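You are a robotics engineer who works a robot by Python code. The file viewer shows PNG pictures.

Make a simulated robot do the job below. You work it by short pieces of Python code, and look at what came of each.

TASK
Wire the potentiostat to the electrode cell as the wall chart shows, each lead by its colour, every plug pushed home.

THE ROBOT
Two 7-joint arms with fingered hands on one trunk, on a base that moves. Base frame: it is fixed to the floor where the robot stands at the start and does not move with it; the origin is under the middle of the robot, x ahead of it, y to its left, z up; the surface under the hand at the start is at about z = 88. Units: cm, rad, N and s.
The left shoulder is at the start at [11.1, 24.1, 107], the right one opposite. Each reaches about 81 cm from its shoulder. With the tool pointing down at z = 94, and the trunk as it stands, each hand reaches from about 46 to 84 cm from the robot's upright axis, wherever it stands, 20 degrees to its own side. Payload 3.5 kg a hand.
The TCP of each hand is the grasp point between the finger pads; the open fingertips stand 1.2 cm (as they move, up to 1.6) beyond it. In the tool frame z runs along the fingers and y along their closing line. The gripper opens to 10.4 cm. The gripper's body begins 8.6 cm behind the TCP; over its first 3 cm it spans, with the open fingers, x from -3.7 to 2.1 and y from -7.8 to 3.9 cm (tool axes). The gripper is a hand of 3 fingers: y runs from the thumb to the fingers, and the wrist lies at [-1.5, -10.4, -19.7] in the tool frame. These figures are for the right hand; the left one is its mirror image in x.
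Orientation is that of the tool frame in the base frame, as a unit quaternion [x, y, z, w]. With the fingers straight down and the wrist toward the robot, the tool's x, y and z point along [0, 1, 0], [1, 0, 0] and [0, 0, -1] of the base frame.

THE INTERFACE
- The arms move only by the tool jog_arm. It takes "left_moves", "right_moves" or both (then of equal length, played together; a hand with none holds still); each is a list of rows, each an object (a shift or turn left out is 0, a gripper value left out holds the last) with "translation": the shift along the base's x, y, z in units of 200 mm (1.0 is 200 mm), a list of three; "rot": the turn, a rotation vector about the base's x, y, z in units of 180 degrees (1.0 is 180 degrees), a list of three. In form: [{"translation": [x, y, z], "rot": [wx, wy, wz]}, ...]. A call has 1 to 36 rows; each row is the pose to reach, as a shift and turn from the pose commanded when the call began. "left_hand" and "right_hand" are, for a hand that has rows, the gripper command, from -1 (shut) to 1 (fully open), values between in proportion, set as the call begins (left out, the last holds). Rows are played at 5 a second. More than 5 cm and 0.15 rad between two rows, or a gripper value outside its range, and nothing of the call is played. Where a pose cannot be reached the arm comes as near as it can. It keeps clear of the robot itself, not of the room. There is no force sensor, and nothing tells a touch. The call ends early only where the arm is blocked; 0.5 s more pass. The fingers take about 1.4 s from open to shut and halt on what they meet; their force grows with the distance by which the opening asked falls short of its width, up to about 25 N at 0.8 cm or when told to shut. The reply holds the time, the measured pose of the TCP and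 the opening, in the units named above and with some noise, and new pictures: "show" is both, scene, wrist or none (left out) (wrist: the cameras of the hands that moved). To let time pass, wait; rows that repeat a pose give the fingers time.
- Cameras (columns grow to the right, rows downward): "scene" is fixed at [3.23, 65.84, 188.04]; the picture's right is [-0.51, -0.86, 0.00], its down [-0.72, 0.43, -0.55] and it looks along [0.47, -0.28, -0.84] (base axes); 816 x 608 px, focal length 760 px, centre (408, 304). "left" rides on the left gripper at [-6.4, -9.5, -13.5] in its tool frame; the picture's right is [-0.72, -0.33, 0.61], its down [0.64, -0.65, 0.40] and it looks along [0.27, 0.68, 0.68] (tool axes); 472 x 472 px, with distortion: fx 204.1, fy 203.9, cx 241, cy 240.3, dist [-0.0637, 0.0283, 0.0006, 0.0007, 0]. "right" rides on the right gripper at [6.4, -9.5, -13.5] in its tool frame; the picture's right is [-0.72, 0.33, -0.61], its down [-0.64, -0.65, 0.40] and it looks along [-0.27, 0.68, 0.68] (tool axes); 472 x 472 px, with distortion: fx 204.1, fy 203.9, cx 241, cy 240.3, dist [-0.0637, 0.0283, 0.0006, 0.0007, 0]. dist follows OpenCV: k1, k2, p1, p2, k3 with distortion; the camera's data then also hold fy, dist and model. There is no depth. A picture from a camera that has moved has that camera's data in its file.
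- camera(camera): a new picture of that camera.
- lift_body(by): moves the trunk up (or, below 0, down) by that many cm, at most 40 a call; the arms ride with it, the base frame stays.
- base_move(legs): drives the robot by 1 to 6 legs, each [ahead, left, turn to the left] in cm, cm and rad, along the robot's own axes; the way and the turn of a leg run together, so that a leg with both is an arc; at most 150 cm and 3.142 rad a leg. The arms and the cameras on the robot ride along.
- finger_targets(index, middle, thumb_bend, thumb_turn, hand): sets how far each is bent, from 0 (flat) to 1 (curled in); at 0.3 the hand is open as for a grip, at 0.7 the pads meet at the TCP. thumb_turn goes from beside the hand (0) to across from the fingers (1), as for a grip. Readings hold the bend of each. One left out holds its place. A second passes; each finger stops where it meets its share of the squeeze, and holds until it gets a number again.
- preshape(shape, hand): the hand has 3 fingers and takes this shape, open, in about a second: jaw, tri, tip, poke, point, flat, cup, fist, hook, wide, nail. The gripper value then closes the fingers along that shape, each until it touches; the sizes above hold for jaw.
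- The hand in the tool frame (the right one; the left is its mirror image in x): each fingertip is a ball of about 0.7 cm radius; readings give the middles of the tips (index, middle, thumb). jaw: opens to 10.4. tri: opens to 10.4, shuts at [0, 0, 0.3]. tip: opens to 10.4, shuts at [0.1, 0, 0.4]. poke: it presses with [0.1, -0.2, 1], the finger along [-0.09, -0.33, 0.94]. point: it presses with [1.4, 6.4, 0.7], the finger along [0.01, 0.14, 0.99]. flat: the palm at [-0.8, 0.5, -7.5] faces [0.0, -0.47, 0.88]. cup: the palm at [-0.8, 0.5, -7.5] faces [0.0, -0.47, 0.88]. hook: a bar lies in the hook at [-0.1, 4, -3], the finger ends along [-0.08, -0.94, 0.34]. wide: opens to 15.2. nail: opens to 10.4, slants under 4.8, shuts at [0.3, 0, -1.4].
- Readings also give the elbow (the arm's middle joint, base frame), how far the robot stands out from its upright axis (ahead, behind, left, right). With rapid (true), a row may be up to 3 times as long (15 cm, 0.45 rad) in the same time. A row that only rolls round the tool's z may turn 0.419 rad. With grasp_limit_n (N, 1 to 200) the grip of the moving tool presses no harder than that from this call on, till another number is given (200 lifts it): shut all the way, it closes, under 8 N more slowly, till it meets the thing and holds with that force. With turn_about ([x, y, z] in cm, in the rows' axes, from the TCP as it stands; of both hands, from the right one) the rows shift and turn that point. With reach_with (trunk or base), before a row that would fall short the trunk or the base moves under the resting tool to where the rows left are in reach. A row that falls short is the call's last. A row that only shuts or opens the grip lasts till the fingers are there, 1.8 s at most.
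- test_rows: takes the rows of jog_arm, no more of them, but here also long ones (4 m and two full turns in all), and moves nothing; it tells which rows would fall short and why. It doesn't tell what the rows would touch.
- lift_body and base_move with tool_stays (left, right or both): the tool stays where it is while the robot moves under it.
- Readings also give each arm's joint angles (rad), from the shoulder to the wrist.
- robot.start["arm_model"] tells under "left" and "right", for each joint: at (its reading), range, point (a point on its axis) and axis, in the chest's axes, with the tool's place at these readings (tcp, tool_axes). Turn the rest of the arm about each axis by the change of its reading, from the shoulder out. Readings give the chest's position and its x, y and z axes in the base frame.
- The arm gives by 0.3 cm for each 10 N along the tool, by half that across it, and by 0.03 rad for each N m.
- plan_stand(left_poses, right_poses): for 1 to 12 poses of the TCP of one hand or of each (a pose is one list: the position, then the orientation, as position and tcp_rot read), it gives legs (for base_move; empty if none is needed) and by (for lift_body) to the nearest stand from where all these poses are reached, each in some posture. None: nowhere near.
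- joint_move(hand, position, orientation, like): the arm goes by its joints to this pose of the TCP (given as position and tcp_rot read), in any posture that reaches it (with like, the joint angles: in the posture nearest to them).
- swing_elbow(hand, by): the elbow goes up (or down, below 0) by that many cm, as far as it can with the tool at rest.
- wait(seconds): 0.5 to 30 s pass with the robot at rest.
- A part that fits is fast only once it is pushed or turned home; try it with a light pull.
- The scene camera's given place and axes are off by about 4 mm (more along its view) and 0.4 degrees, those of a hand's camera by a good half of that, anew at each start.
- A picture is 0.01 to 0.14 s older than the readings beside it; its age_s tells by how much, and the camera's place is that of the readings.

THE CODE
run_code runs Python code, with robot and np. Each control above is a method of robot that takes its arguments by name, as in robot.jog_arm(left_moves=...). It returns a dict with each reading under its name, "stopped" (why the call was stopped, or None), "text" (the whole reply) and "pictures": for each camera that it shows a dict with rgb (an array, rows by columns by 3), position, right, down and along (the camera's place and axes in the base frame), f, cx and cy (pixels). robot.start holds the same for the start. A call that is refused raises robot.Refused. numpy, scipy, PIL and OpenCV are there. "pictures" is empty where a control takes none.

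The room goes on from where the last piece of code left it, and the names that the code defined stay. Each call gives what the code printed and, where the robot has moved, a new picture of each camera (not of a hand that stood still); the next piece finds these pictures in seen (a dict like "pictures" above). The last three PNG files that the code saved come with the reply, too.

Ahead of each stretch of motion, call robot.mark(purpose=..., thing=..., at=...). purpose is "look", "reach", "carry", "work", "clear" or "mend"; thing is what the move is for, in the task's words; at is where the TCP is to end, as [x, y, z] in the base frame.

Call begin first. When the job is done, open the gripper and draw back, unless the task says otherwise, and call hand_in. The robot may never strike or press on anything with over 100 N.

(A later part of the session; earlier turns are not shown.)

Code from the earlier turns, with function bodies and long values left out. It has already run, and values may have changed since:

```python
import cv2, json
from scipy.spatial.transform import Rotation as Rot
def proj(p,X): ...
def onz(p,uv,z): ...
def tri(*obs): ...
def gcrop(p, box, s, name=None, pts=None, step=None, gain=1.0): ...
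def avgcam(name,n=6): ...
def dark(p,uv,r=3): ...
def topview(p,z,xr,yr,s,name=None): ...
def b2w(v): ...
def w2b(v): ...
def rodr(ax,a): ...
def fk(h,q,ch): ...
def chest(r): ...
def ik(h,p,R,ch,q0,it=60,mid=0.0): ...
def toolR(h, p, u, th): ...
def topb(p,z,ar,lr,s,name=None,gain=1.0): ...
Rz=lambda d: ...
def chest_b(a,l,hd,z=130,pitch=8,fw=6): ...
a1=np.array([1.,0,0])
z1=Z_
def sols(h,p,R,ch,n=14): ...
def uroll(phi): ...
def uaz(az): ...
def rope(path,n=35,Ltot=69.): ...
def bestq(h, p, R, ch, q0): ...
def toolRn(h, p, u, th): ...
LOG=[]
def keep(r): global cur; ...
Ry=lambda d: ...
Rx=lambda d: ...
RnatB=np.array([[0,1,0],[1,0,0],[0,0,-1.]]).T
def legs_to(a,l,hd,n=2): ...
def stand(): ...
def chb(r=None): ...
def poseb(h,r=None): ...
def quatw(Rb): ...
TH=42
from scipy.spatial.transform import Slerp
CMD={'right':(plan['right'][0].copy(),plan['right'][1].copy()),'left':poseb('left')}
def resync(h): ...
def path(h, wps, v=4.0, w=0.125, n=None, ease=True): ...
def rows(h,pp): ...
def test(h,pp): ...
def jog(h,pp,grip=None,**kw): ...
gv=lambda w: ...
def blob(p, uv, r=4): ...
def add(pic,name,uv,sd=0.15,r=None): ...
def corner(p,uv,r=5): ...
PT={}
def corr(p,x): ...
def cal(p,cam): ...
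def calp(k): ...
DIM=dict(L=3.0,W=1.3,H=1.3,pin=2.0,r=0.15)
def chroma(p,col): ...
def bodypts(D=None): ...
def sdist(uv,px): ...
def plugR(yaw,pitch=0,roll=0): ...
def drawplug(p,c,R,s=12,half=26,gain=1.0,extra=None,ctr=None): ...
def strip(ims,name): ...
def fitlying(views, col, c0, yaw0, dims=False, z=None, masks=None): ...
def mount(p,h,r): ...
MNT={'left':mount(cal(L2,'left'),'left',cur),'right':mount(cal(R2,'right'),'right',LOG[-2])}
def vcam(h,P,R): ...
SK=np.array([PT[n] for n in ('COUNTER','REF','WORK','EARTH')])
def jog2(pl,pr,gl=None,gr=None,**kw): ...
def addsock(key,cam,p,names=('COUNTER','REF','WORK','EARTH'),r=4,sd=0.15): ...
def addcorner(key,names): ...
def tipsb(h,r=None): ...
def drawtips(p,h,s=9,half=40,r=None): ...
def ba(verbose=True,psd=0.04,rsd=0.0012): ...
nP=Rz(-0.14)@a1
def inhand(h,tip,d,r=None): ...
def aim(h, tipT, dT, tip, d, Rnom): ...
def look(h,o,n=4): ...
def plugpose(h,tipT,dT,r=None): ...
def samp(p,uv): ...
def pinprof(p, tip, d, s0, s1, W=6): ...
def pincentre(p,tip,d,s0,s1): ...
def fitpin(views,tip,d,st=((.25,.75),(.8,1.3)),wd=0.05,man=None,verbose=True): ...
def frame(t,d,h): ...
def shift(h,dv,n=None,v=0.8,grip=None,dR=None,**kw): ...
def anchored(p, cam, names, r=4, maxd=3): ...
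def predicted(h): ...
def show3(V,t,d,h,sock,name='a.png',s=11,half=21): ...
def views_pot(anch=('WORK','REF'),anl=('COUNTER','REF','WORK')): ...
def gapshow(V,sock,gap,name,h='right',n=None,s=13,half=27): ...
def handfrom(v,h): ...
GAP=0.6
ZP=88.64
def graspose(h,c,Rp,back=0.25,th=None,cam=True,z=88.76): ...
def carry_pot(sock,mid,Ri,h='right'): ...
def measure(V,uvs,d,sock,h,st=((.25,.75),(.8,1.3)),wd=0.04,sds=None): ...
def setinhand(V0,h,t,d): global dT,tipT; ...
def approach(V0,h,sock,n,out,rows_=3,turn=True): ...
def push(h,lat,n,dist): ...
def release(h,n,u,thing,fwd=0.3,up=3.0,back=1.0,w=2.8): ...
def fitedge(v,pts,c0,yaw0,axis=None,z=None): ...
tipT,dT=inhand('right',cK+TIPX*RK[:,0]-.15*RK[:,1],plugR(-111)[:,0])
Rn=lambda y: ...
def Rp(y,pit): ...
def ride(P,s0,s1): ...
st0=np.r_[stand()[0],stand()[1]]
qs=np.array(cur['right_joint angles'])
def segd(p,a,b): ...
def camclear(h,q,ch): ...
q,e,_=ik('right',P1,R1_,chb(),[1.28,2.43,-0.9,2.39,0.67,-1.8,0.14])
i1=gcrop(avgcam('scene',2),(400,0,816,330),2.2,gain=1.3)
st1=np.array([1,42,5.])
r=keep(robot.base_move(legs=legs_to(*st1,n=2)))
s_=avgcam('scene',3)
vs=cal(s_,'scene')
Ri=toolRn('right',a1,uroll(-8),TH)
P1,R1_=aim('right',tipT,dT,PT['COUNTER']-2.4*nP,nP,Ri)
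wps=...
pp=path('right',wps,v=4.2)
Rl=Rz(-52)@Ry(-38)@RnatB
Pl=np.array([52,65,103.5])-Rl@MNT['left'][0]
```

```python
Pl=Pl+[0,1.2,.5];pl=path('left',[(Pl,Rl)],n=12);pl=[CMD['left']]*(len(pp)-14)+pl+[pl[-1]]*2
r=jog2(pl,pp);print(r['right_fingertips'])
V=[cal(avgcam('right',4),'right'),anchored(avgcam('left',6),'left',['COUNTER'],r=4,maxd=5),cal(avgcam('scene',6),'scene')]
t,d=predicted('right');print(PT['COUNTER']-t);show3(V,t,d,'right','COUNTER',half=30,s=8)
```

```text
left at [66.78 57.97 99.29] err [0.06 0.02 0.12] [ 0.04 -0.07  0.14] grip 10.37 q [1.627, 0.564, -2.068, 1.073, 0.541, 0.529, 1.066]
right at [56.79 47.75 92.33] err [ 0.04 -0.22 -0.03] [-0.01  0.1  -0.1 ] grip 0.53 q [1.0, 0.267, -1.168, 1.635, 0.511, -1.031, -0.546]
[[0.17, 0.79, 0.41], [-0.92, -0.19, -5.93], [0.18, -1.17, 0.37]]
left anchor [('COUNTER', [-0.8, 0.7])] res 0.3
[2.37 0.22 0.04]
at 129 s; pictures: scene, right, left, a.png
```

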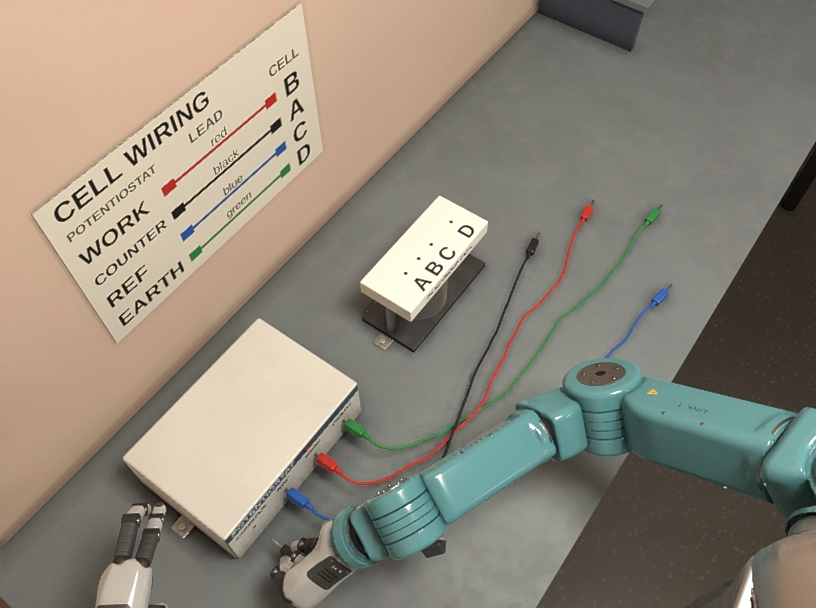

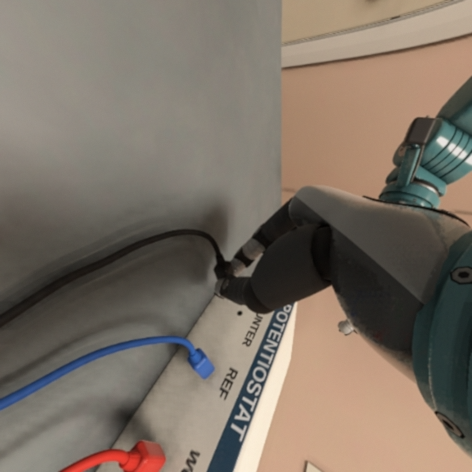

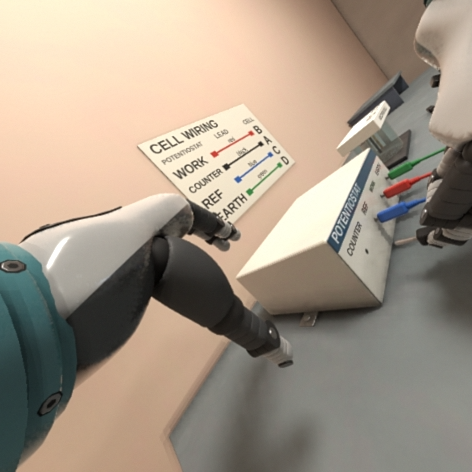

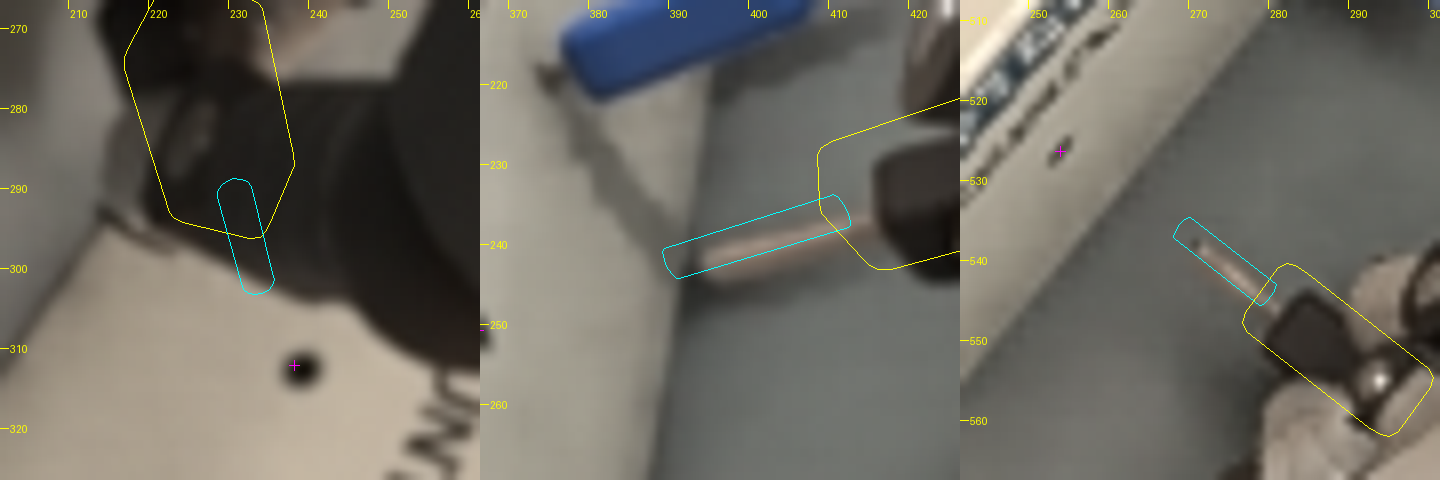

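```python
V[0]=anchored(V[0] if False else avgcam('right',4),'right',['COUNTER'],r=6,maxd=5)
t,d=measure(V[1:],[(394.0,243.0),(270.6,537.9)],d,'COUNTER','right',st=((.25,.7),(.75,1.2),(1.1,1.5)),wd=.06)
setinhand(V[0],'right',t,d)
```

```text
right anchor [('COUNTER', [1.0, 0.5])] res 0.5
clicked [60.16 47.49 91.77] [0. 0.]
 view 0 s 0.25 off 0.10 amp 58 res 3.8
 view 0 s 0.75 off -0.10 amp 59 res 3.9
 view 0 s 1.1 off -0.05 amp 56 res 4.0
 view 1 s 0.25 off -0.10 amp 52 res 3.2
 view 1 s 0.75 off 0.00 amp 59 res 3.9
 view 1 s 1.1 off 0.05 amp 48 res 3.2
tip [60.15 47.52 91.79] dir [ 1.   -0.01  0.06] res [-0.32  0.34 -0.05  0.32 -0.04 -0.2 ]
to socket [2.62 0.12 0.15]
in hand [-2.35 -0.08  2.49] [-0.78 -0.01  0.62]
at 129 s; pictures: a.png
```

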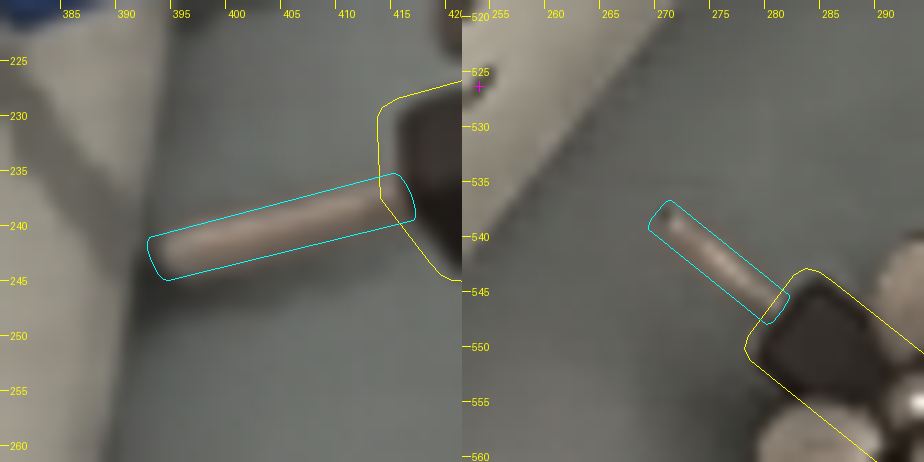

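```python
robot.mark(purpose='work',thing='black lead, plug into COUNTER',at=b2w(CMD['right'][0]+[3.8,.1,.3]).tolist())
r=approach(V[0],'right','COUNTER',nP,0.5,rows_=4)
V=[anchored(avgcam('left',6),'left',['COUNTER'],r=3,maxd=5),cal(avgcam('scene',6),'scene')]
t,d=predicted('right');print('by reading',PT['COUNTER']-t,d)
t,d=fitpin(V,t,nP,st=((.3,.7),(.75,1.2),(1.1,1.5)),wd=.02);print('to socket',PT['COUNTER']-t);show3(V,t,d,'right','COUNTER',s=16,half=20)
```

```text
move [2.14 0.11 0.36] [0.01 3.48 0.19]
right t 129.7 at [58.77 48.06 92.69] err [-0.12 -0.02 -0.03] rot err deg [-0.18 -0.26  0.34] grip 0.54 q [1.059, 0.236, -1.147, 1.511, 0.649, -1.011, -0.635] elbow [ 34.47  14.98 107.07]
left anchor [('COUNTER', [-0.8, 0.7])] res 0.3
by reading [ 0.61 -0.32 -0.29] [1. 0. 0.]
 view 0 s 0.3 off -1.25 amp 16 res 1.1
 view 0 s 0.75 off -0.85 amp 23 res 1.9
 view 0 s 1.1 off -0.75 amp 29 res 2.9
 view 1 s 0.3 off 0.60 amp 16 res 1.4
 view 1 s 0.75 off 0.65 amp 40 res 2.6
 view 1 s 1.1 off 0.70 amp 43 res 2.9
tip [62.17 47.88 92.05] dir [ 1.    0.01 -0.01] res [ 1.06 -0.49 -0.69  0.06  0.02 -0.09]
to socket [ 0.61 -0.23 -0.11]
at 130 s; pictures: scene, right, a.png
```

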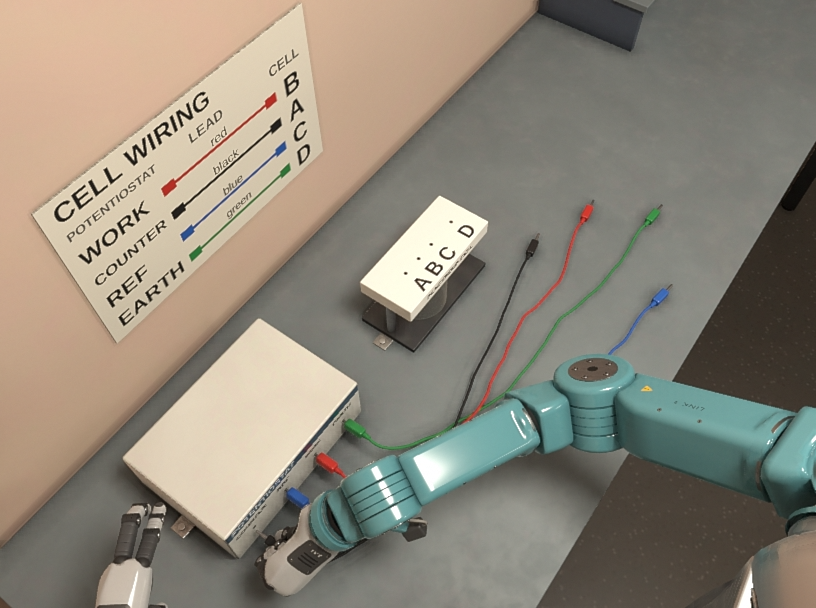

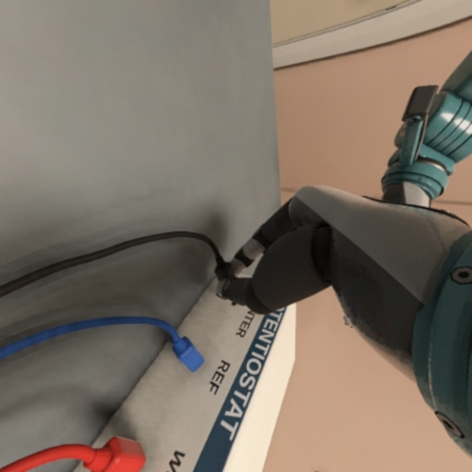

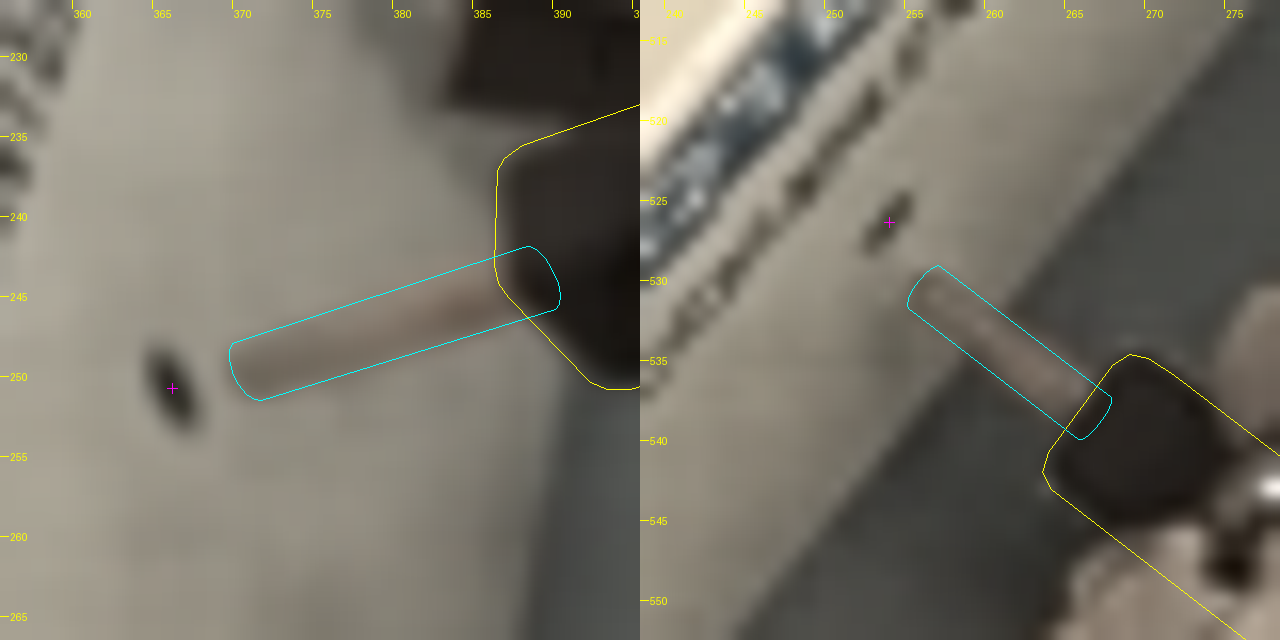

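```python
tipT,dT=inhand('right',t,d)
r=shift('right',PT['COUNTER']-t-0.3*nP,n=2)
V=[anchored(avgcam('left',6),'left',['COUNTER'],r=3,maxd=5),cal(avgcam('scene',6),'scene')]
t,d=predicted('right');print('by reading',PT['COUNTER']-t,d)
t,d=fitpin(V,t,nP,st=((.3,.7),(.75,1.2),(1.1,1.5)),wd=.02);print('to socket',PT['COUNTER']-t);show3(V,t,d,'right','COUNTER',s=16,half=20)
```

```text
right t 130.8 at [59.03 47.68 92.74] err [-0.17 -0.17  0.12] rot err deg [-0.2  -0.37  0.34] grip 0.54 q [1.061, 0.237, -1.147, 1.503, 0.656, -1.004, -0.642] elbow [ 34.47  14.98 107.07]
left anchor [('COUNTER', [-0.7, 0.5])] res 0.3
by reading [ 0.35  0.14 -0.16] [ 1.    0.01 -0.01]
 view 0 s 0.3 off -2.00 amp 14 res 1.8
 view 0 s 0.75 off -1.85 amp 18 res 1.4
 view 0 s 1.1 off -1.90 amp 21 res 2.3
 view 1 s 0.3 off -1.85 amp 16 res 2.8
 view 1 s 0.75 off -1.90 amp 35 res 1.6
 view 1 s 1.1 off -1.80 amp 40 res 2.1
tip [62.43 47.71 92.02] dir [ 1. -0. -0.] res [ 0.38 -0.22 -0.05 -0.02  0.26 -0.24]
to socket [ 0.35 -0.07 -0.08]
at 131 s; pictures: scene, right, a.png
```

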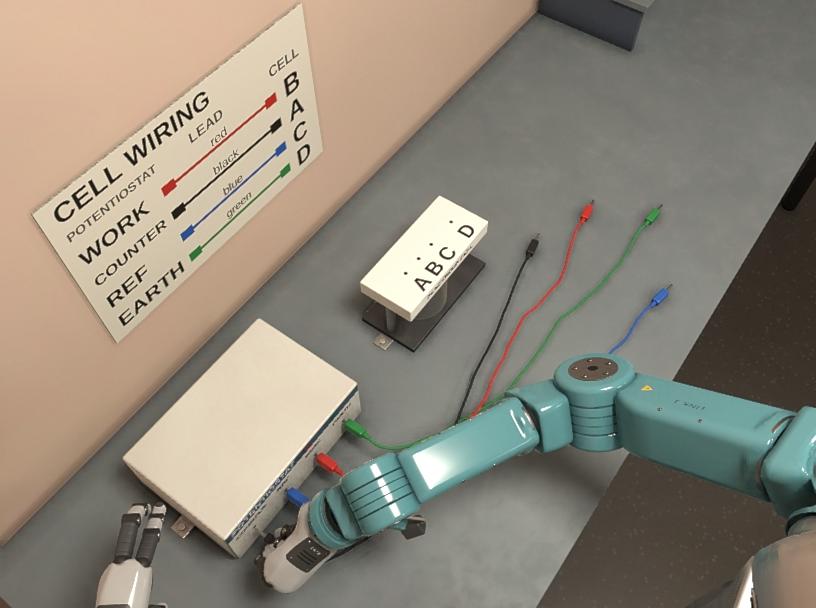

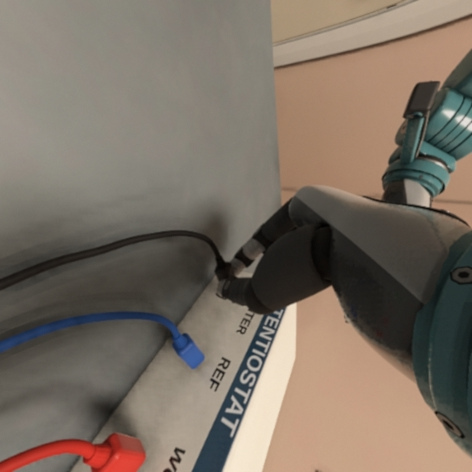

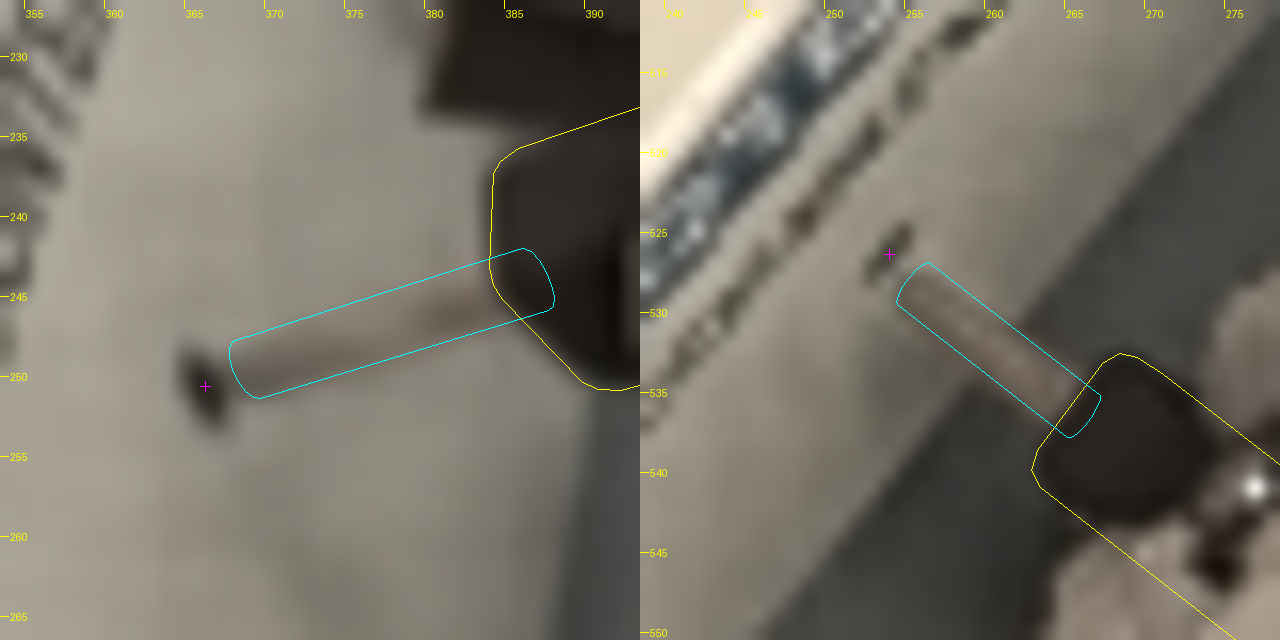

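```python
Lanch=V[0]
r=push('right',[0,-.06,-.07],nP,2.35);print(r['right_fingertips'],w2b(r['chest position']))
def relock(p,ref,box,cam):
    # shift of the picture against an anchored earlier one of a camera that stood still, by a patch of the fixed scene
    a=ref['f32'].mean(2)[box[1]:box[3],box[0]:box[2]].astype(np.float32);b=p['f32'].mean(2)[box[1]:box[3],box[0]:box[2]].astype(np.float32)
    w=np.eye(2,3,dtype=np.float32);cv2.findTransformECC(a,b,w,cv2.MOTION_TRANSLATION,(3,60,1e-5),None,3);q=dict(ref);q['rgb']=p['rgb'];q['f32']=p['f32'];q['cx']=ref['cx']+w[0,2];q['cy']=ref['cy']+w[1,2];print('shift',w[:,2]);return q
V=[relock(avgcam('left',4),Lanch,(325,215,362,262),'left'),cal(avgcam('scene',4),'scene')];gapshow(V,'COUNTER',GAP,'a.png')
```

```text
right t 132.8 at [61.01 47.88 92.63] err [-0.55  0.1   0.08] rot err deg [ 0.04  0.22 -0.05] grip 0.58 q [1.091, 0.209, -1.136, 1.398, 0.712, -0.965, -0.705] elbow [ 35.07  16.06 107.72]
[[0.18, 0.75, 0.31], [-0.92, -0.19, -5.93], [0.17, -1.19, 0.26]] [  5.2   41.6  123.49]
shift [-0.6  0.9]
at 133 s; pictures: scene, right, a.png
```

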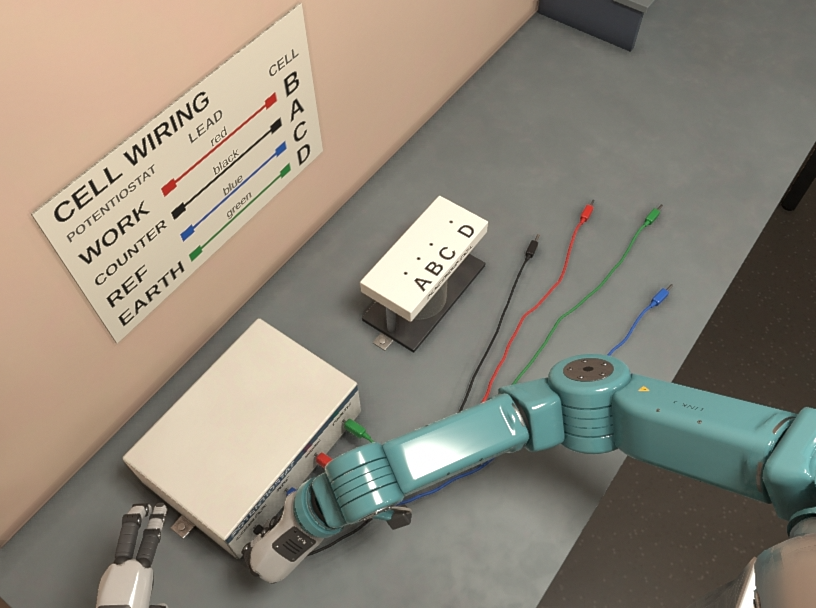

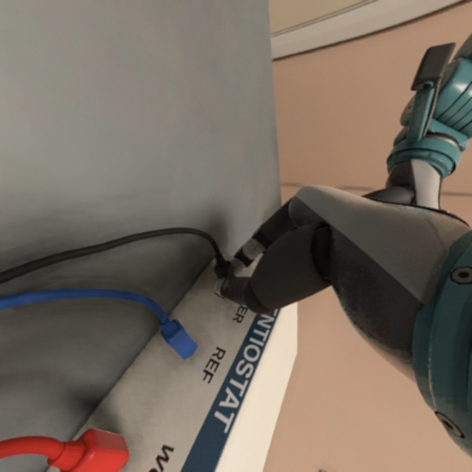

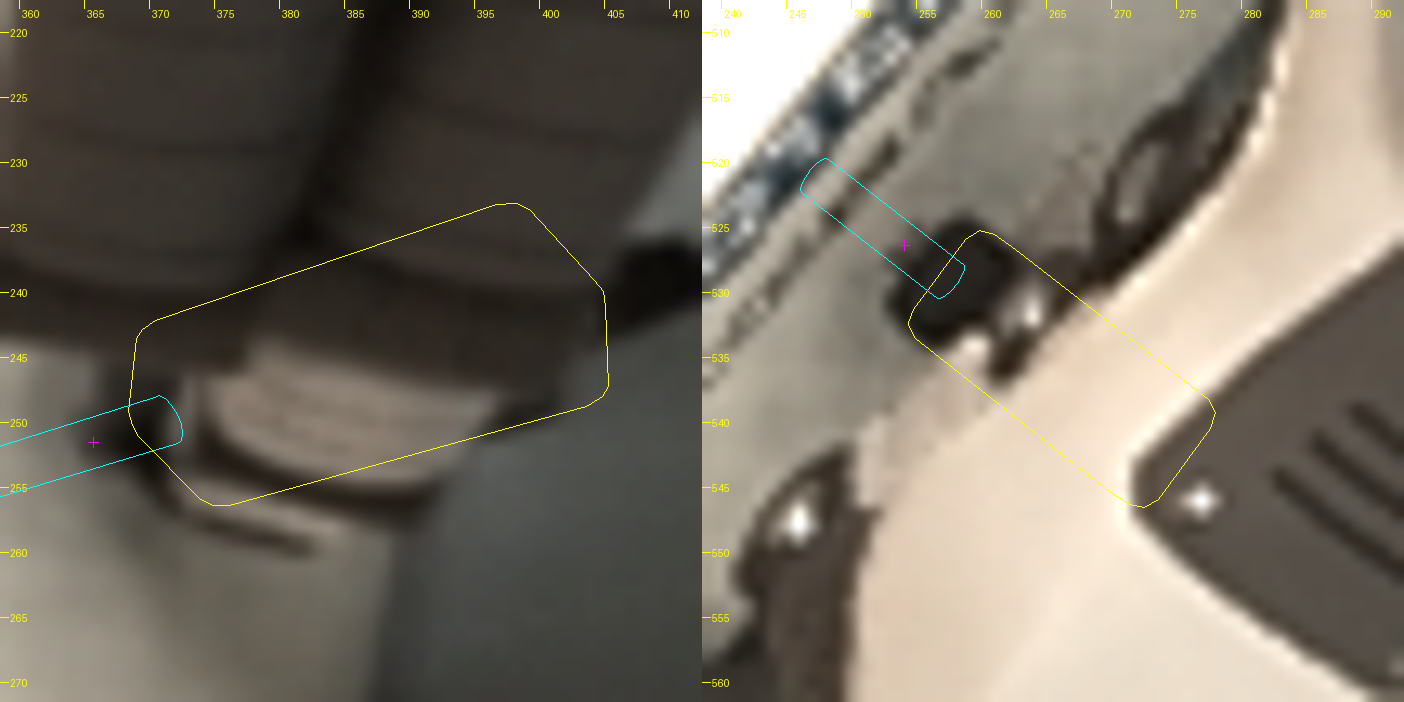

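```python
Vb=V
r=shift('right',0.5*nP,n=3);print(r['right_fingertips'],w2b(r['chest position']))
V=[relock(avgcam('left',4),Lanch,(325,215,355,262),'left'),cal(avgcam('scene',4),'scene')];gapshow(V,'COUNTER',0.3,'a.png',s=16,half=22);gapshow(Vb,'COUNTER',0.3,'b.png',s=16,half=22)
```

```text
right t 133.8 at [61.39 47.87 92.63] err [-0.67  0.09  0.08] rot err deg [ 0.04  0.22 -0.05] grip 0.59 q [1.098, 0.202, -1.134, 1.375, 0.723, -0.958, -0.717] elbow [ 35.19  16.47 107.96]
[[0.18, 0.75, 0.31], [-0.92, -0.19, -5.93], [0.17, -1.19, 0.26]] [  5.2   41.59 123.49]
shift [-0.56  1.15]
at 134 s; pictures: scene, a.png, b.png
```

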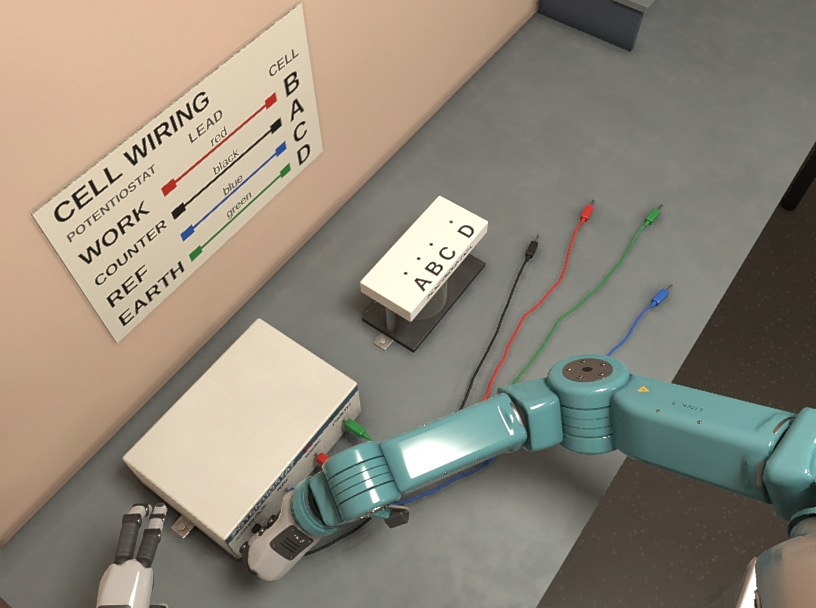

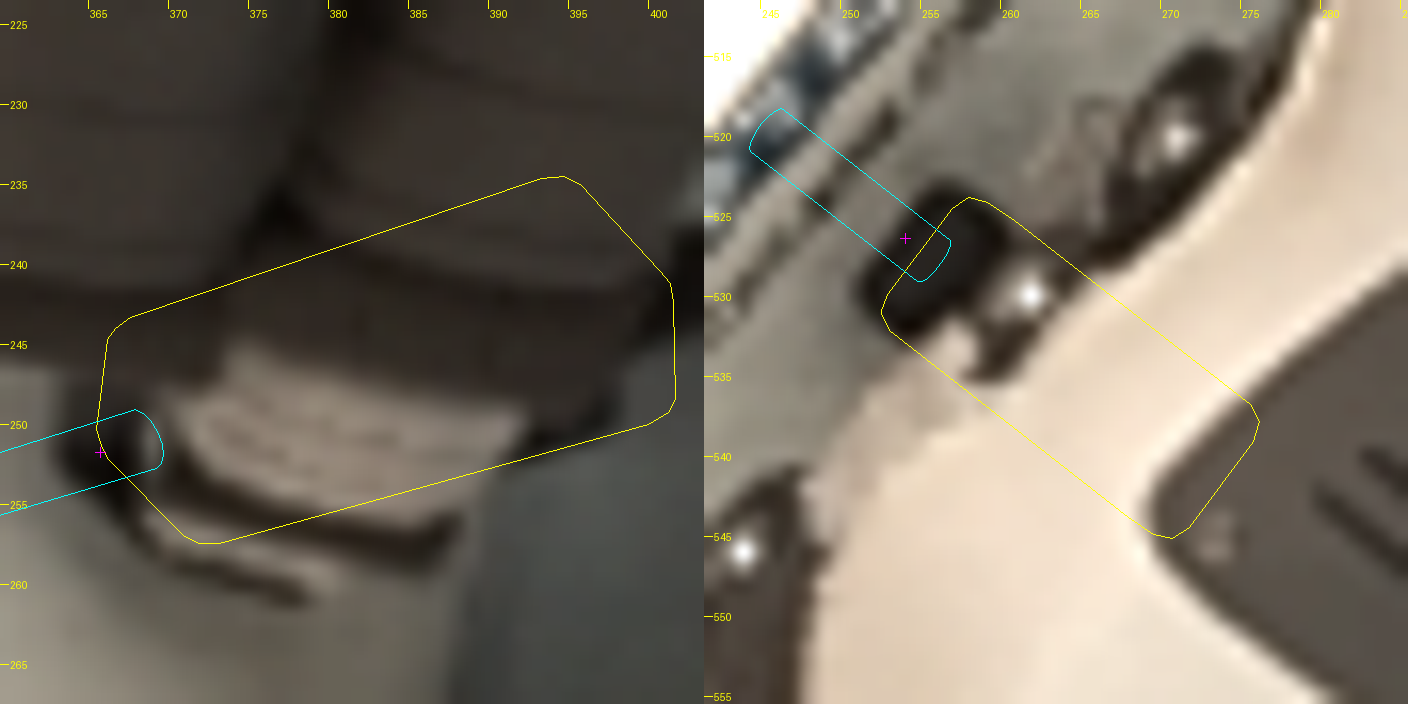

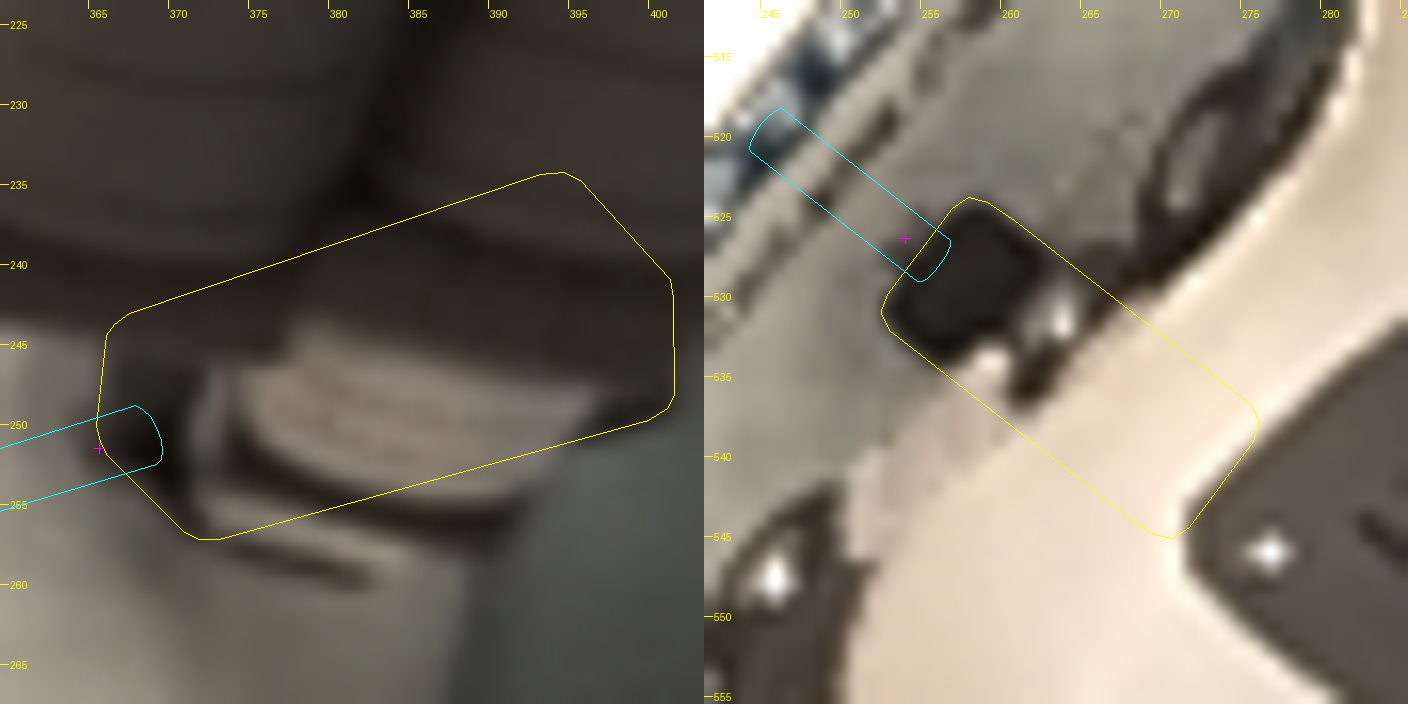

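```python
r=shift('right',0.3*nP,n=2);print(r['right_fingertips'])
V=[relock(avgcam('left',4),Lanch,(325,215,352,262),'left'),cal(avgcam('scene',4),'scene')];gapshow(V,'COUNTER',0.0,'a.png',s=16,half=22)
r=shift('right',-1.1*nP,n=3);print(r['right_fingertips'])
V=[relock(avgcam('left',4),Lanch,(325,215,352,262),'left'),cal(avgcam('scene',4),'scene')];gapshow(V,'COUNTER',0.0,'b.png',s=16,half=22)
```

```text
right t 134.7 at [61.38 47.91 92.69] err [-0.98  0.12  0.14] rot err deg [-0.06  0.47  0.02] grip 0.62 q [1.101, 0.199, -1.134, 1.363, 0.733, -0.958, -0.726] elbow [ 35.35  16.27 107.93]
[[0.18, 0.75, 0.31], [-0.92, -0.19, -5.93], [0.31, -1.19, 0.3]]
shift [-0.66  1.54]
right t 135.6 at [61.27 47.8  92.71] err [0.01 0.02 0.16] rot err deg [ 0.08 -0.15  0.01] grip 0.62 q [1.091, 0.208, -1.134, 1.396, 0.705, -0.965, -0.703] elbow [ 35.44  16.14 107.72]
[[0.18, 0.75, 0.31], [-0.92, -0.19, -5.93], [0.11, -1.29, 0.36]]
shift [-0.56 -0.27]
at 136 s; pictures: scene, a.png, b.png
```

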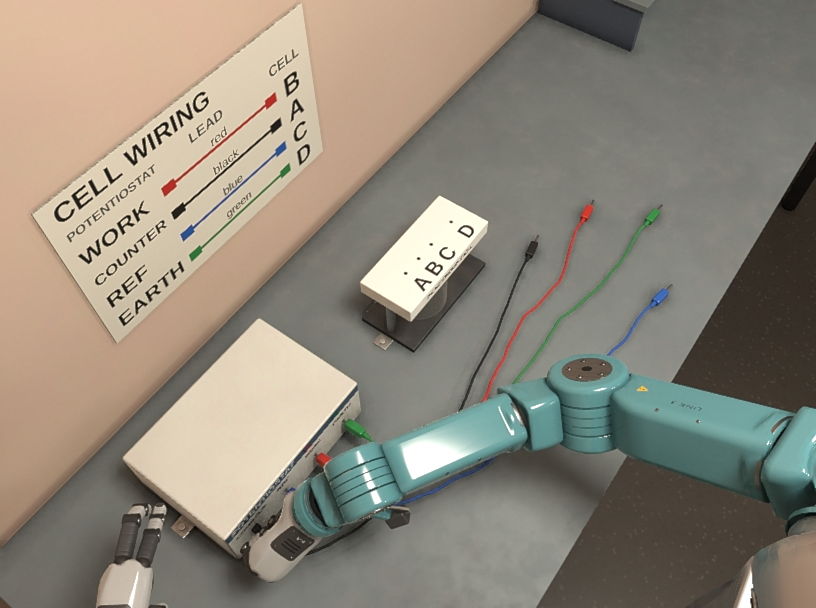

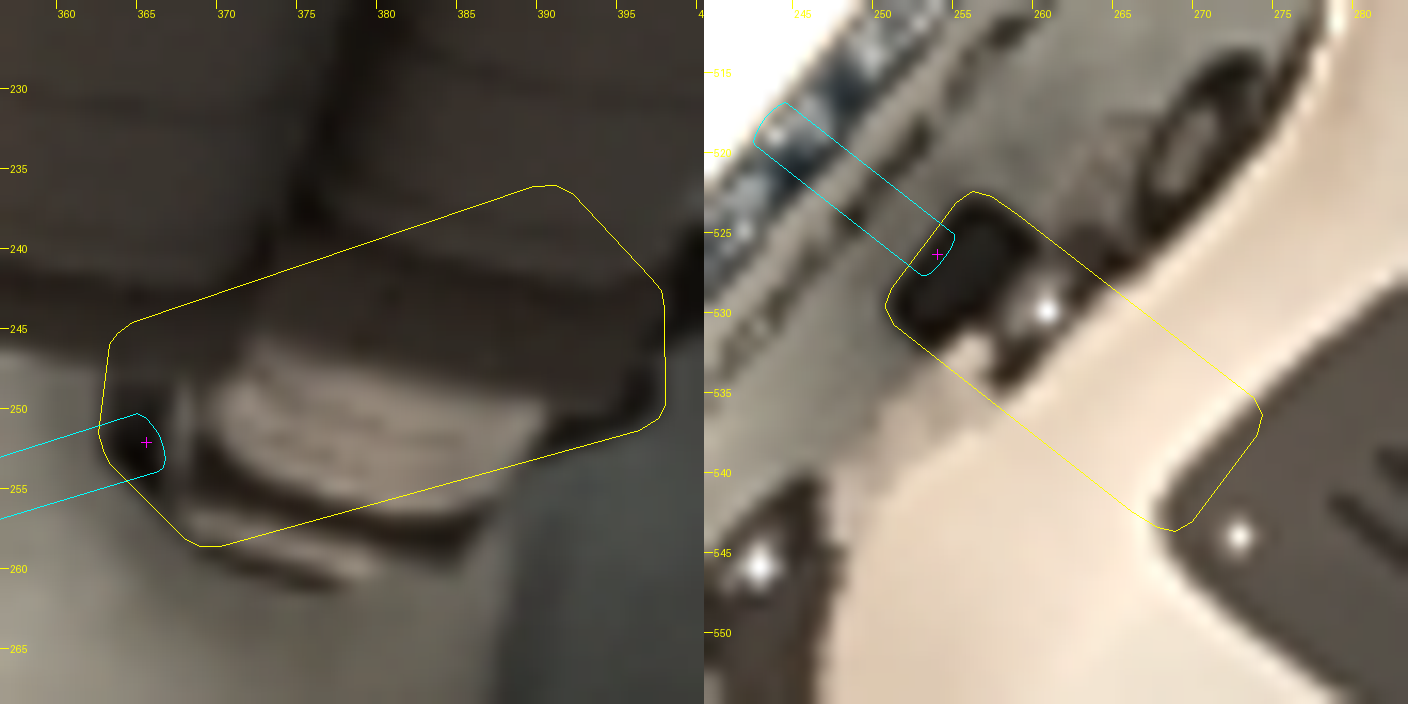

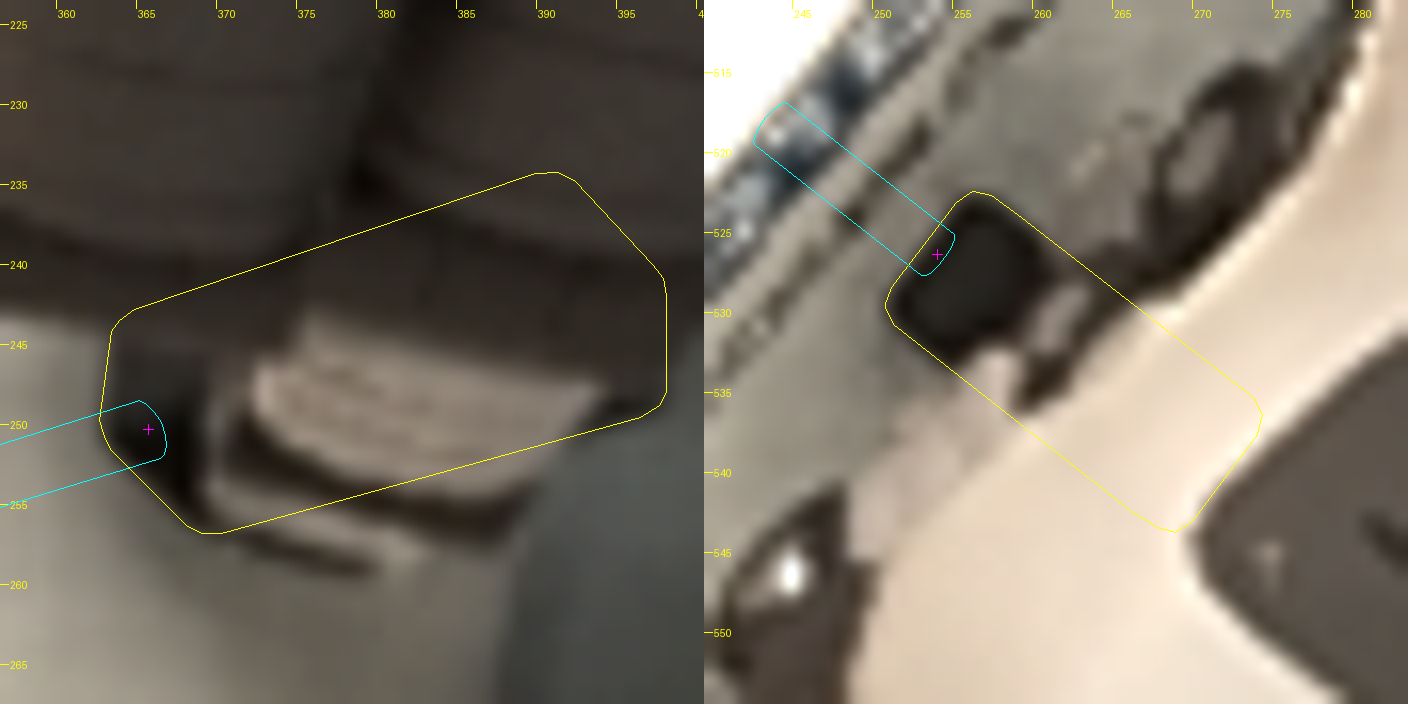

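```python
def repose(sock,phi,gap=0.6,back=1.7):
    R=toolRn('right',nP,uroll(phi),TH);return PT[sock]-(gap+back)*nP-R@np.array([.05,-.08,.35]),R
def hop(sock,phi,u0,w=2.5,fwd=0.1):
    P1,R1_=repose(sock,phi);P0,R0_=CMD['right'];P0=P0+fwd*nP;u1=uroll(phi);sl=Slerp([0,1],Rot.from_matrix([R0_,R1_]));M=lambda s:sl(s).as_matrix()
    return [(P0,R0_),(P0-.1*nP+.1*u0,R0_),(P0-.4*nP+1.2*u0,R0_),(P0-.8*nP+2.7*u0,M(.1)),(.7*P0+.3*P1-.7*nP+3.3*z1,M(.38)),(.3*P0+.7*P1-.4*nP+3.3*z1,M(.68)),(P1+2.8*u1-.2*nP,M(.92)),(P1+1.5*u1,R1_),(P1+.5*u1,R1_),(P1,R1_)]
pp=hop('REF',15,uroll(-8));rr=test('right',pp)
if 'every row' in rr['text']:
    robot.mark(purpose='mend',thing='blue plug in REF, 6 mm short of home',at=b2w(pp[-1][0]).tolist())
    r=jog('right',pp,grip=gv(2.5));print(r['right_fingertips'],tipsb('right')[[0,2]]-PT['REF'])
    V=[cal(avgcam('right',4),'right'),relock(avgcam('left',4),Lanch,(300,225,345,262),'left'),cal(avgcam('scene',4),'scene')]
    c=PT['REF']-(0.6+DIM['L']/2)*nP;Rb=np.stack([nP,np.cross(uroll(15),nP),uroll(15)],1)
    strip([drawplug(v,c,Rb,s=8,half=30,gain=1.4,extra=tipsb('right')[[0,2]]) for v in V],'a.png')
```

```text
10 rows: every row is in reach
right fingertips at the last pose, as now bent (base frame): [[38.1, 63.2, 92.0], [36.0, 59.6, 97.0], [38.9, 61.4, 91.6]]
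right t 138.8 at [60.16 41.6  92.25] err [-0.1  -0.05  0.01] rot err deg [-0.11 -0.25  0.11] grip 2.54 q [0.836, 0.522, -0.997, 1.628, 0.869, -0.518, -0.792] elbow [ 29.64   6.39 104.14]
[[-0.01, 1.91, 0.32], [-0.92, -0.47, -4.74], [-0.01, -2.1, 0.25]] [[-2.38  1.86  0.58]
 [-2.42 -2.03 -0.4 ]]
shift [-0.87 -0.15]
at 139 s; pictures: scene, right, a.png
```

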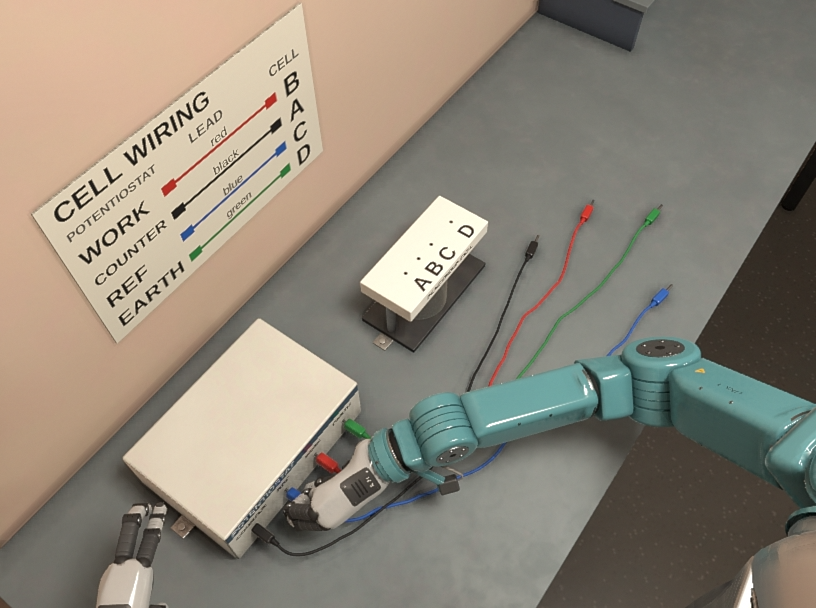

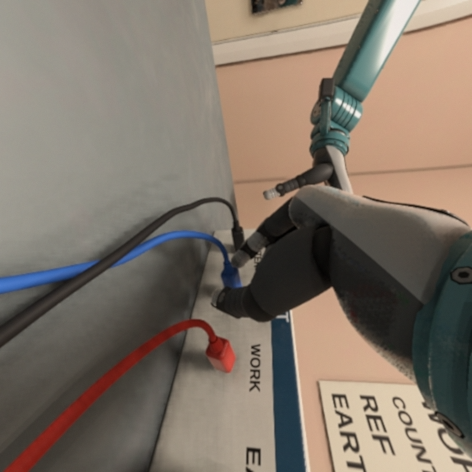

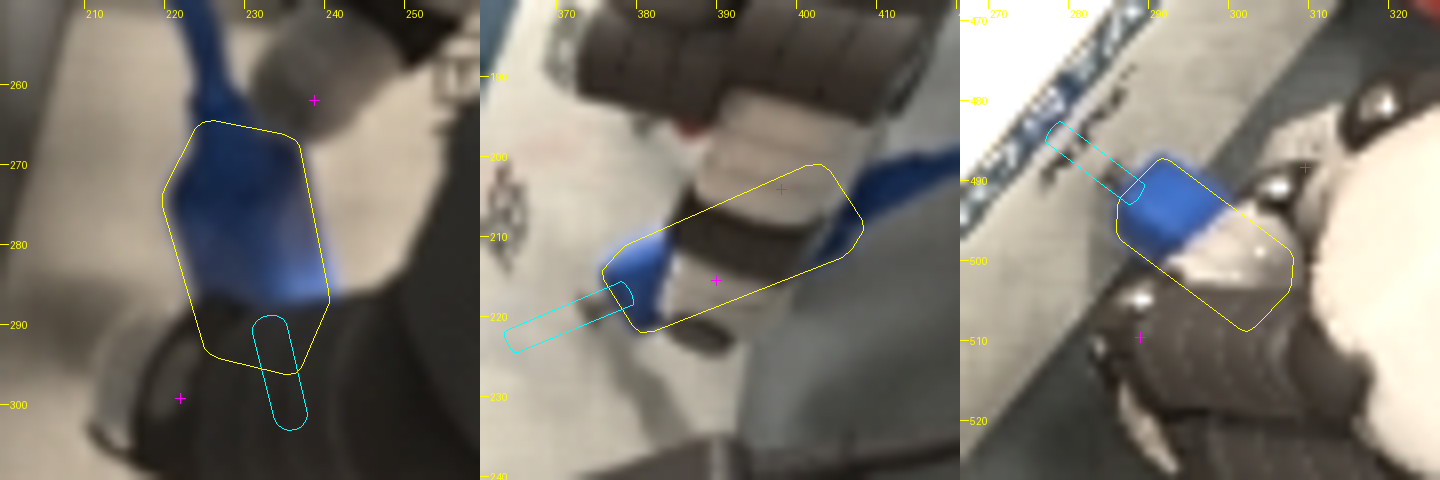

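```python
def potviews(): return [cal(avgcam('right',3),'right'),relock(avgcam('left',4),Lanch,(300,225,345,262),'left'),cal(avgcam('scene',4),'scene')]
def potshow(V,sock,phi,gap,name='a.png',s=11,half=21):
    c=PT[sock]-(gap+DIM['L']/2)*nP;Rb=np.stack([nP,np.cross(uroll(phi),nP),uroll(phi)],1)
    strip([drawplug(v,c,Rb,s=s,half=half,gain=1.4,ctr=c+.7*nP) for v in V],name)
r=jog('right',[CMD['right']]*3,grip=-1);print(r['right_fingertips'])
r=shift('right',1.35*nP,n=6);print(r['right_fingertips'],w2b(r['chest position']))
V=potviews();potshow(V,'REF',15,0.0)
```

```text
right t 140.8 at [60.11 41.64 92.13] err [-0.15 -0.02 -0.11] rot err deg [-0.15 -0.12 -0.01] grip 0.78 q [0.838, 0.52, -0.997, 1.625, 0.869, -0.52, -0.792] elbow [ 29.64   6.39 104.14]
[[0.18, 1.18, 0.47], [-0.8, -0.29, -5.64], [0.02, -0.91, 0.36]]
right t 142.4 at [60.85 41.5  92.26] err [-0.76 -0.15  0.02] rot err deg [-0.09  0.19  0.39] grip 0.79 q [0.873, 0.517, -1.021, 1.58, 0.939, -0.501, -0.838] elbow [ 30.6    6.55 104.44]
[[0.09, 1.13, 0.4], [-0.75, -0.17, -5.81], [0.24, -0.98, 0.43]] [  5.31  41.44 123.55]
shift [-1.43  1.02]
at 142 s; pictures: scene, right, a.png
```

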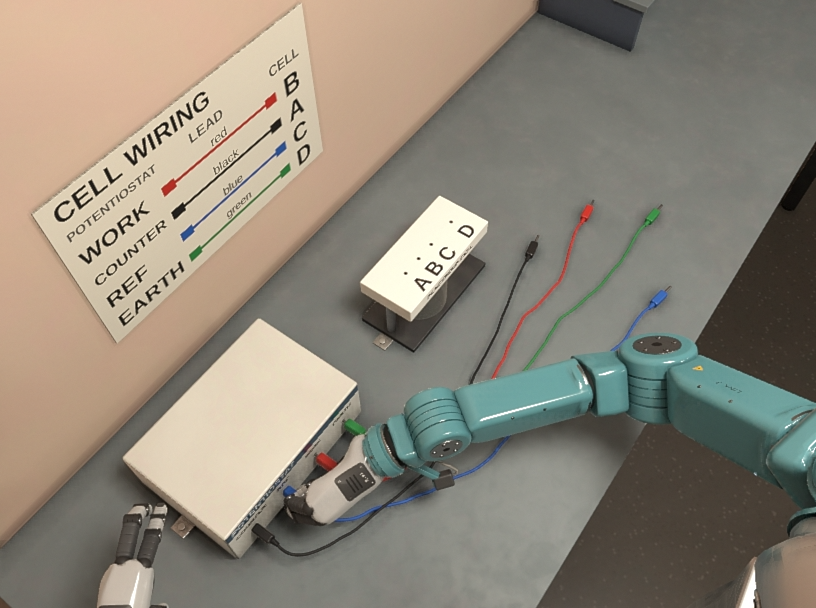

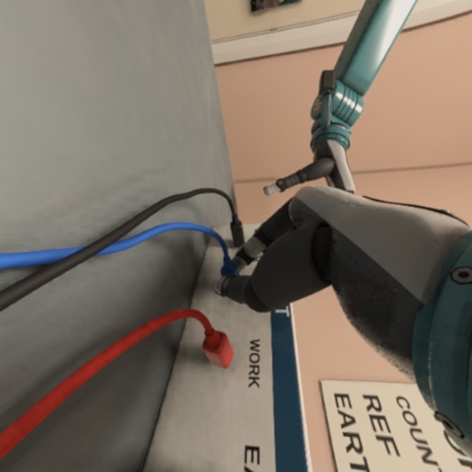

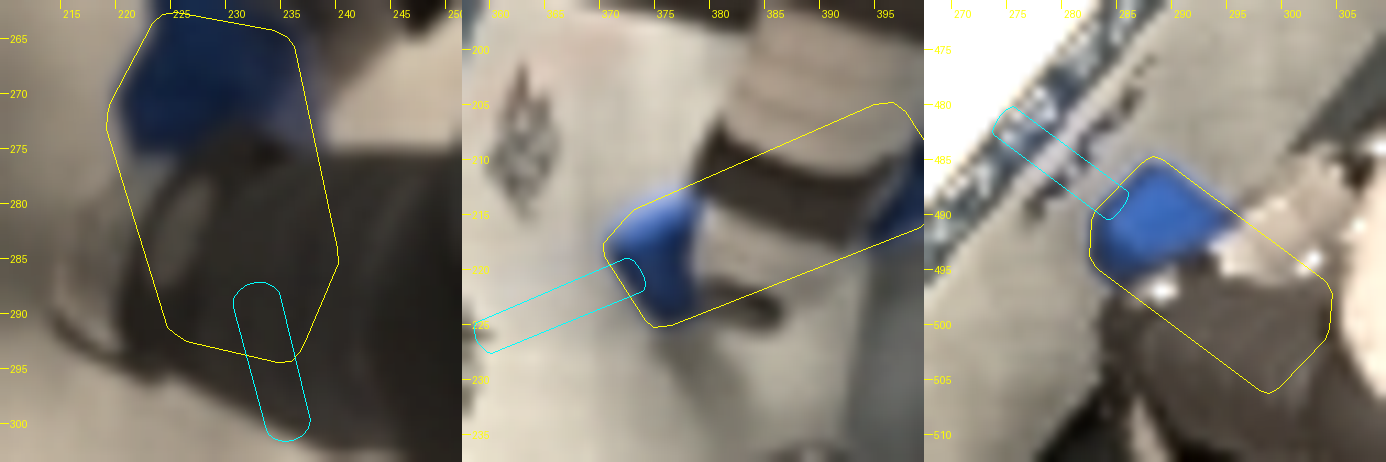

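```python
r=shift('right',-0.95*nP,n=3);print(r['right_fingertips'])
V=potviews();potshow(V,'REF',15,0.0)
pp=hop('WORK',12,uroll(15),fwd=0.2);rr=test('right',pp)
```

```text
right t 143.3 at [60.66 41.49 92.24] err [-0.   -0.16 -0.  ] rot err deg [-0.12 -0.02  0.02] grip 0.78 q [0.855, 0.522, -1.007, 1.604, 0.902, -0.508, -0.813] elbow [ 30.3    6.24 104.16]
[[0.09, 1.13, 0.4], [-0.75, -0.17, -5.81], [-0.03, -1.02, 0.25]]
shift [-0.69 -0.46]
10 rows: every row is in reach
right fingertips at the last pose, as now bent (base frame): [[40.5, 58.0, 92.1], [38.2, 54.4, 96.9], [41.3, 56.1, 91.8]]
at 143 s; pictures: scene, a.png
```

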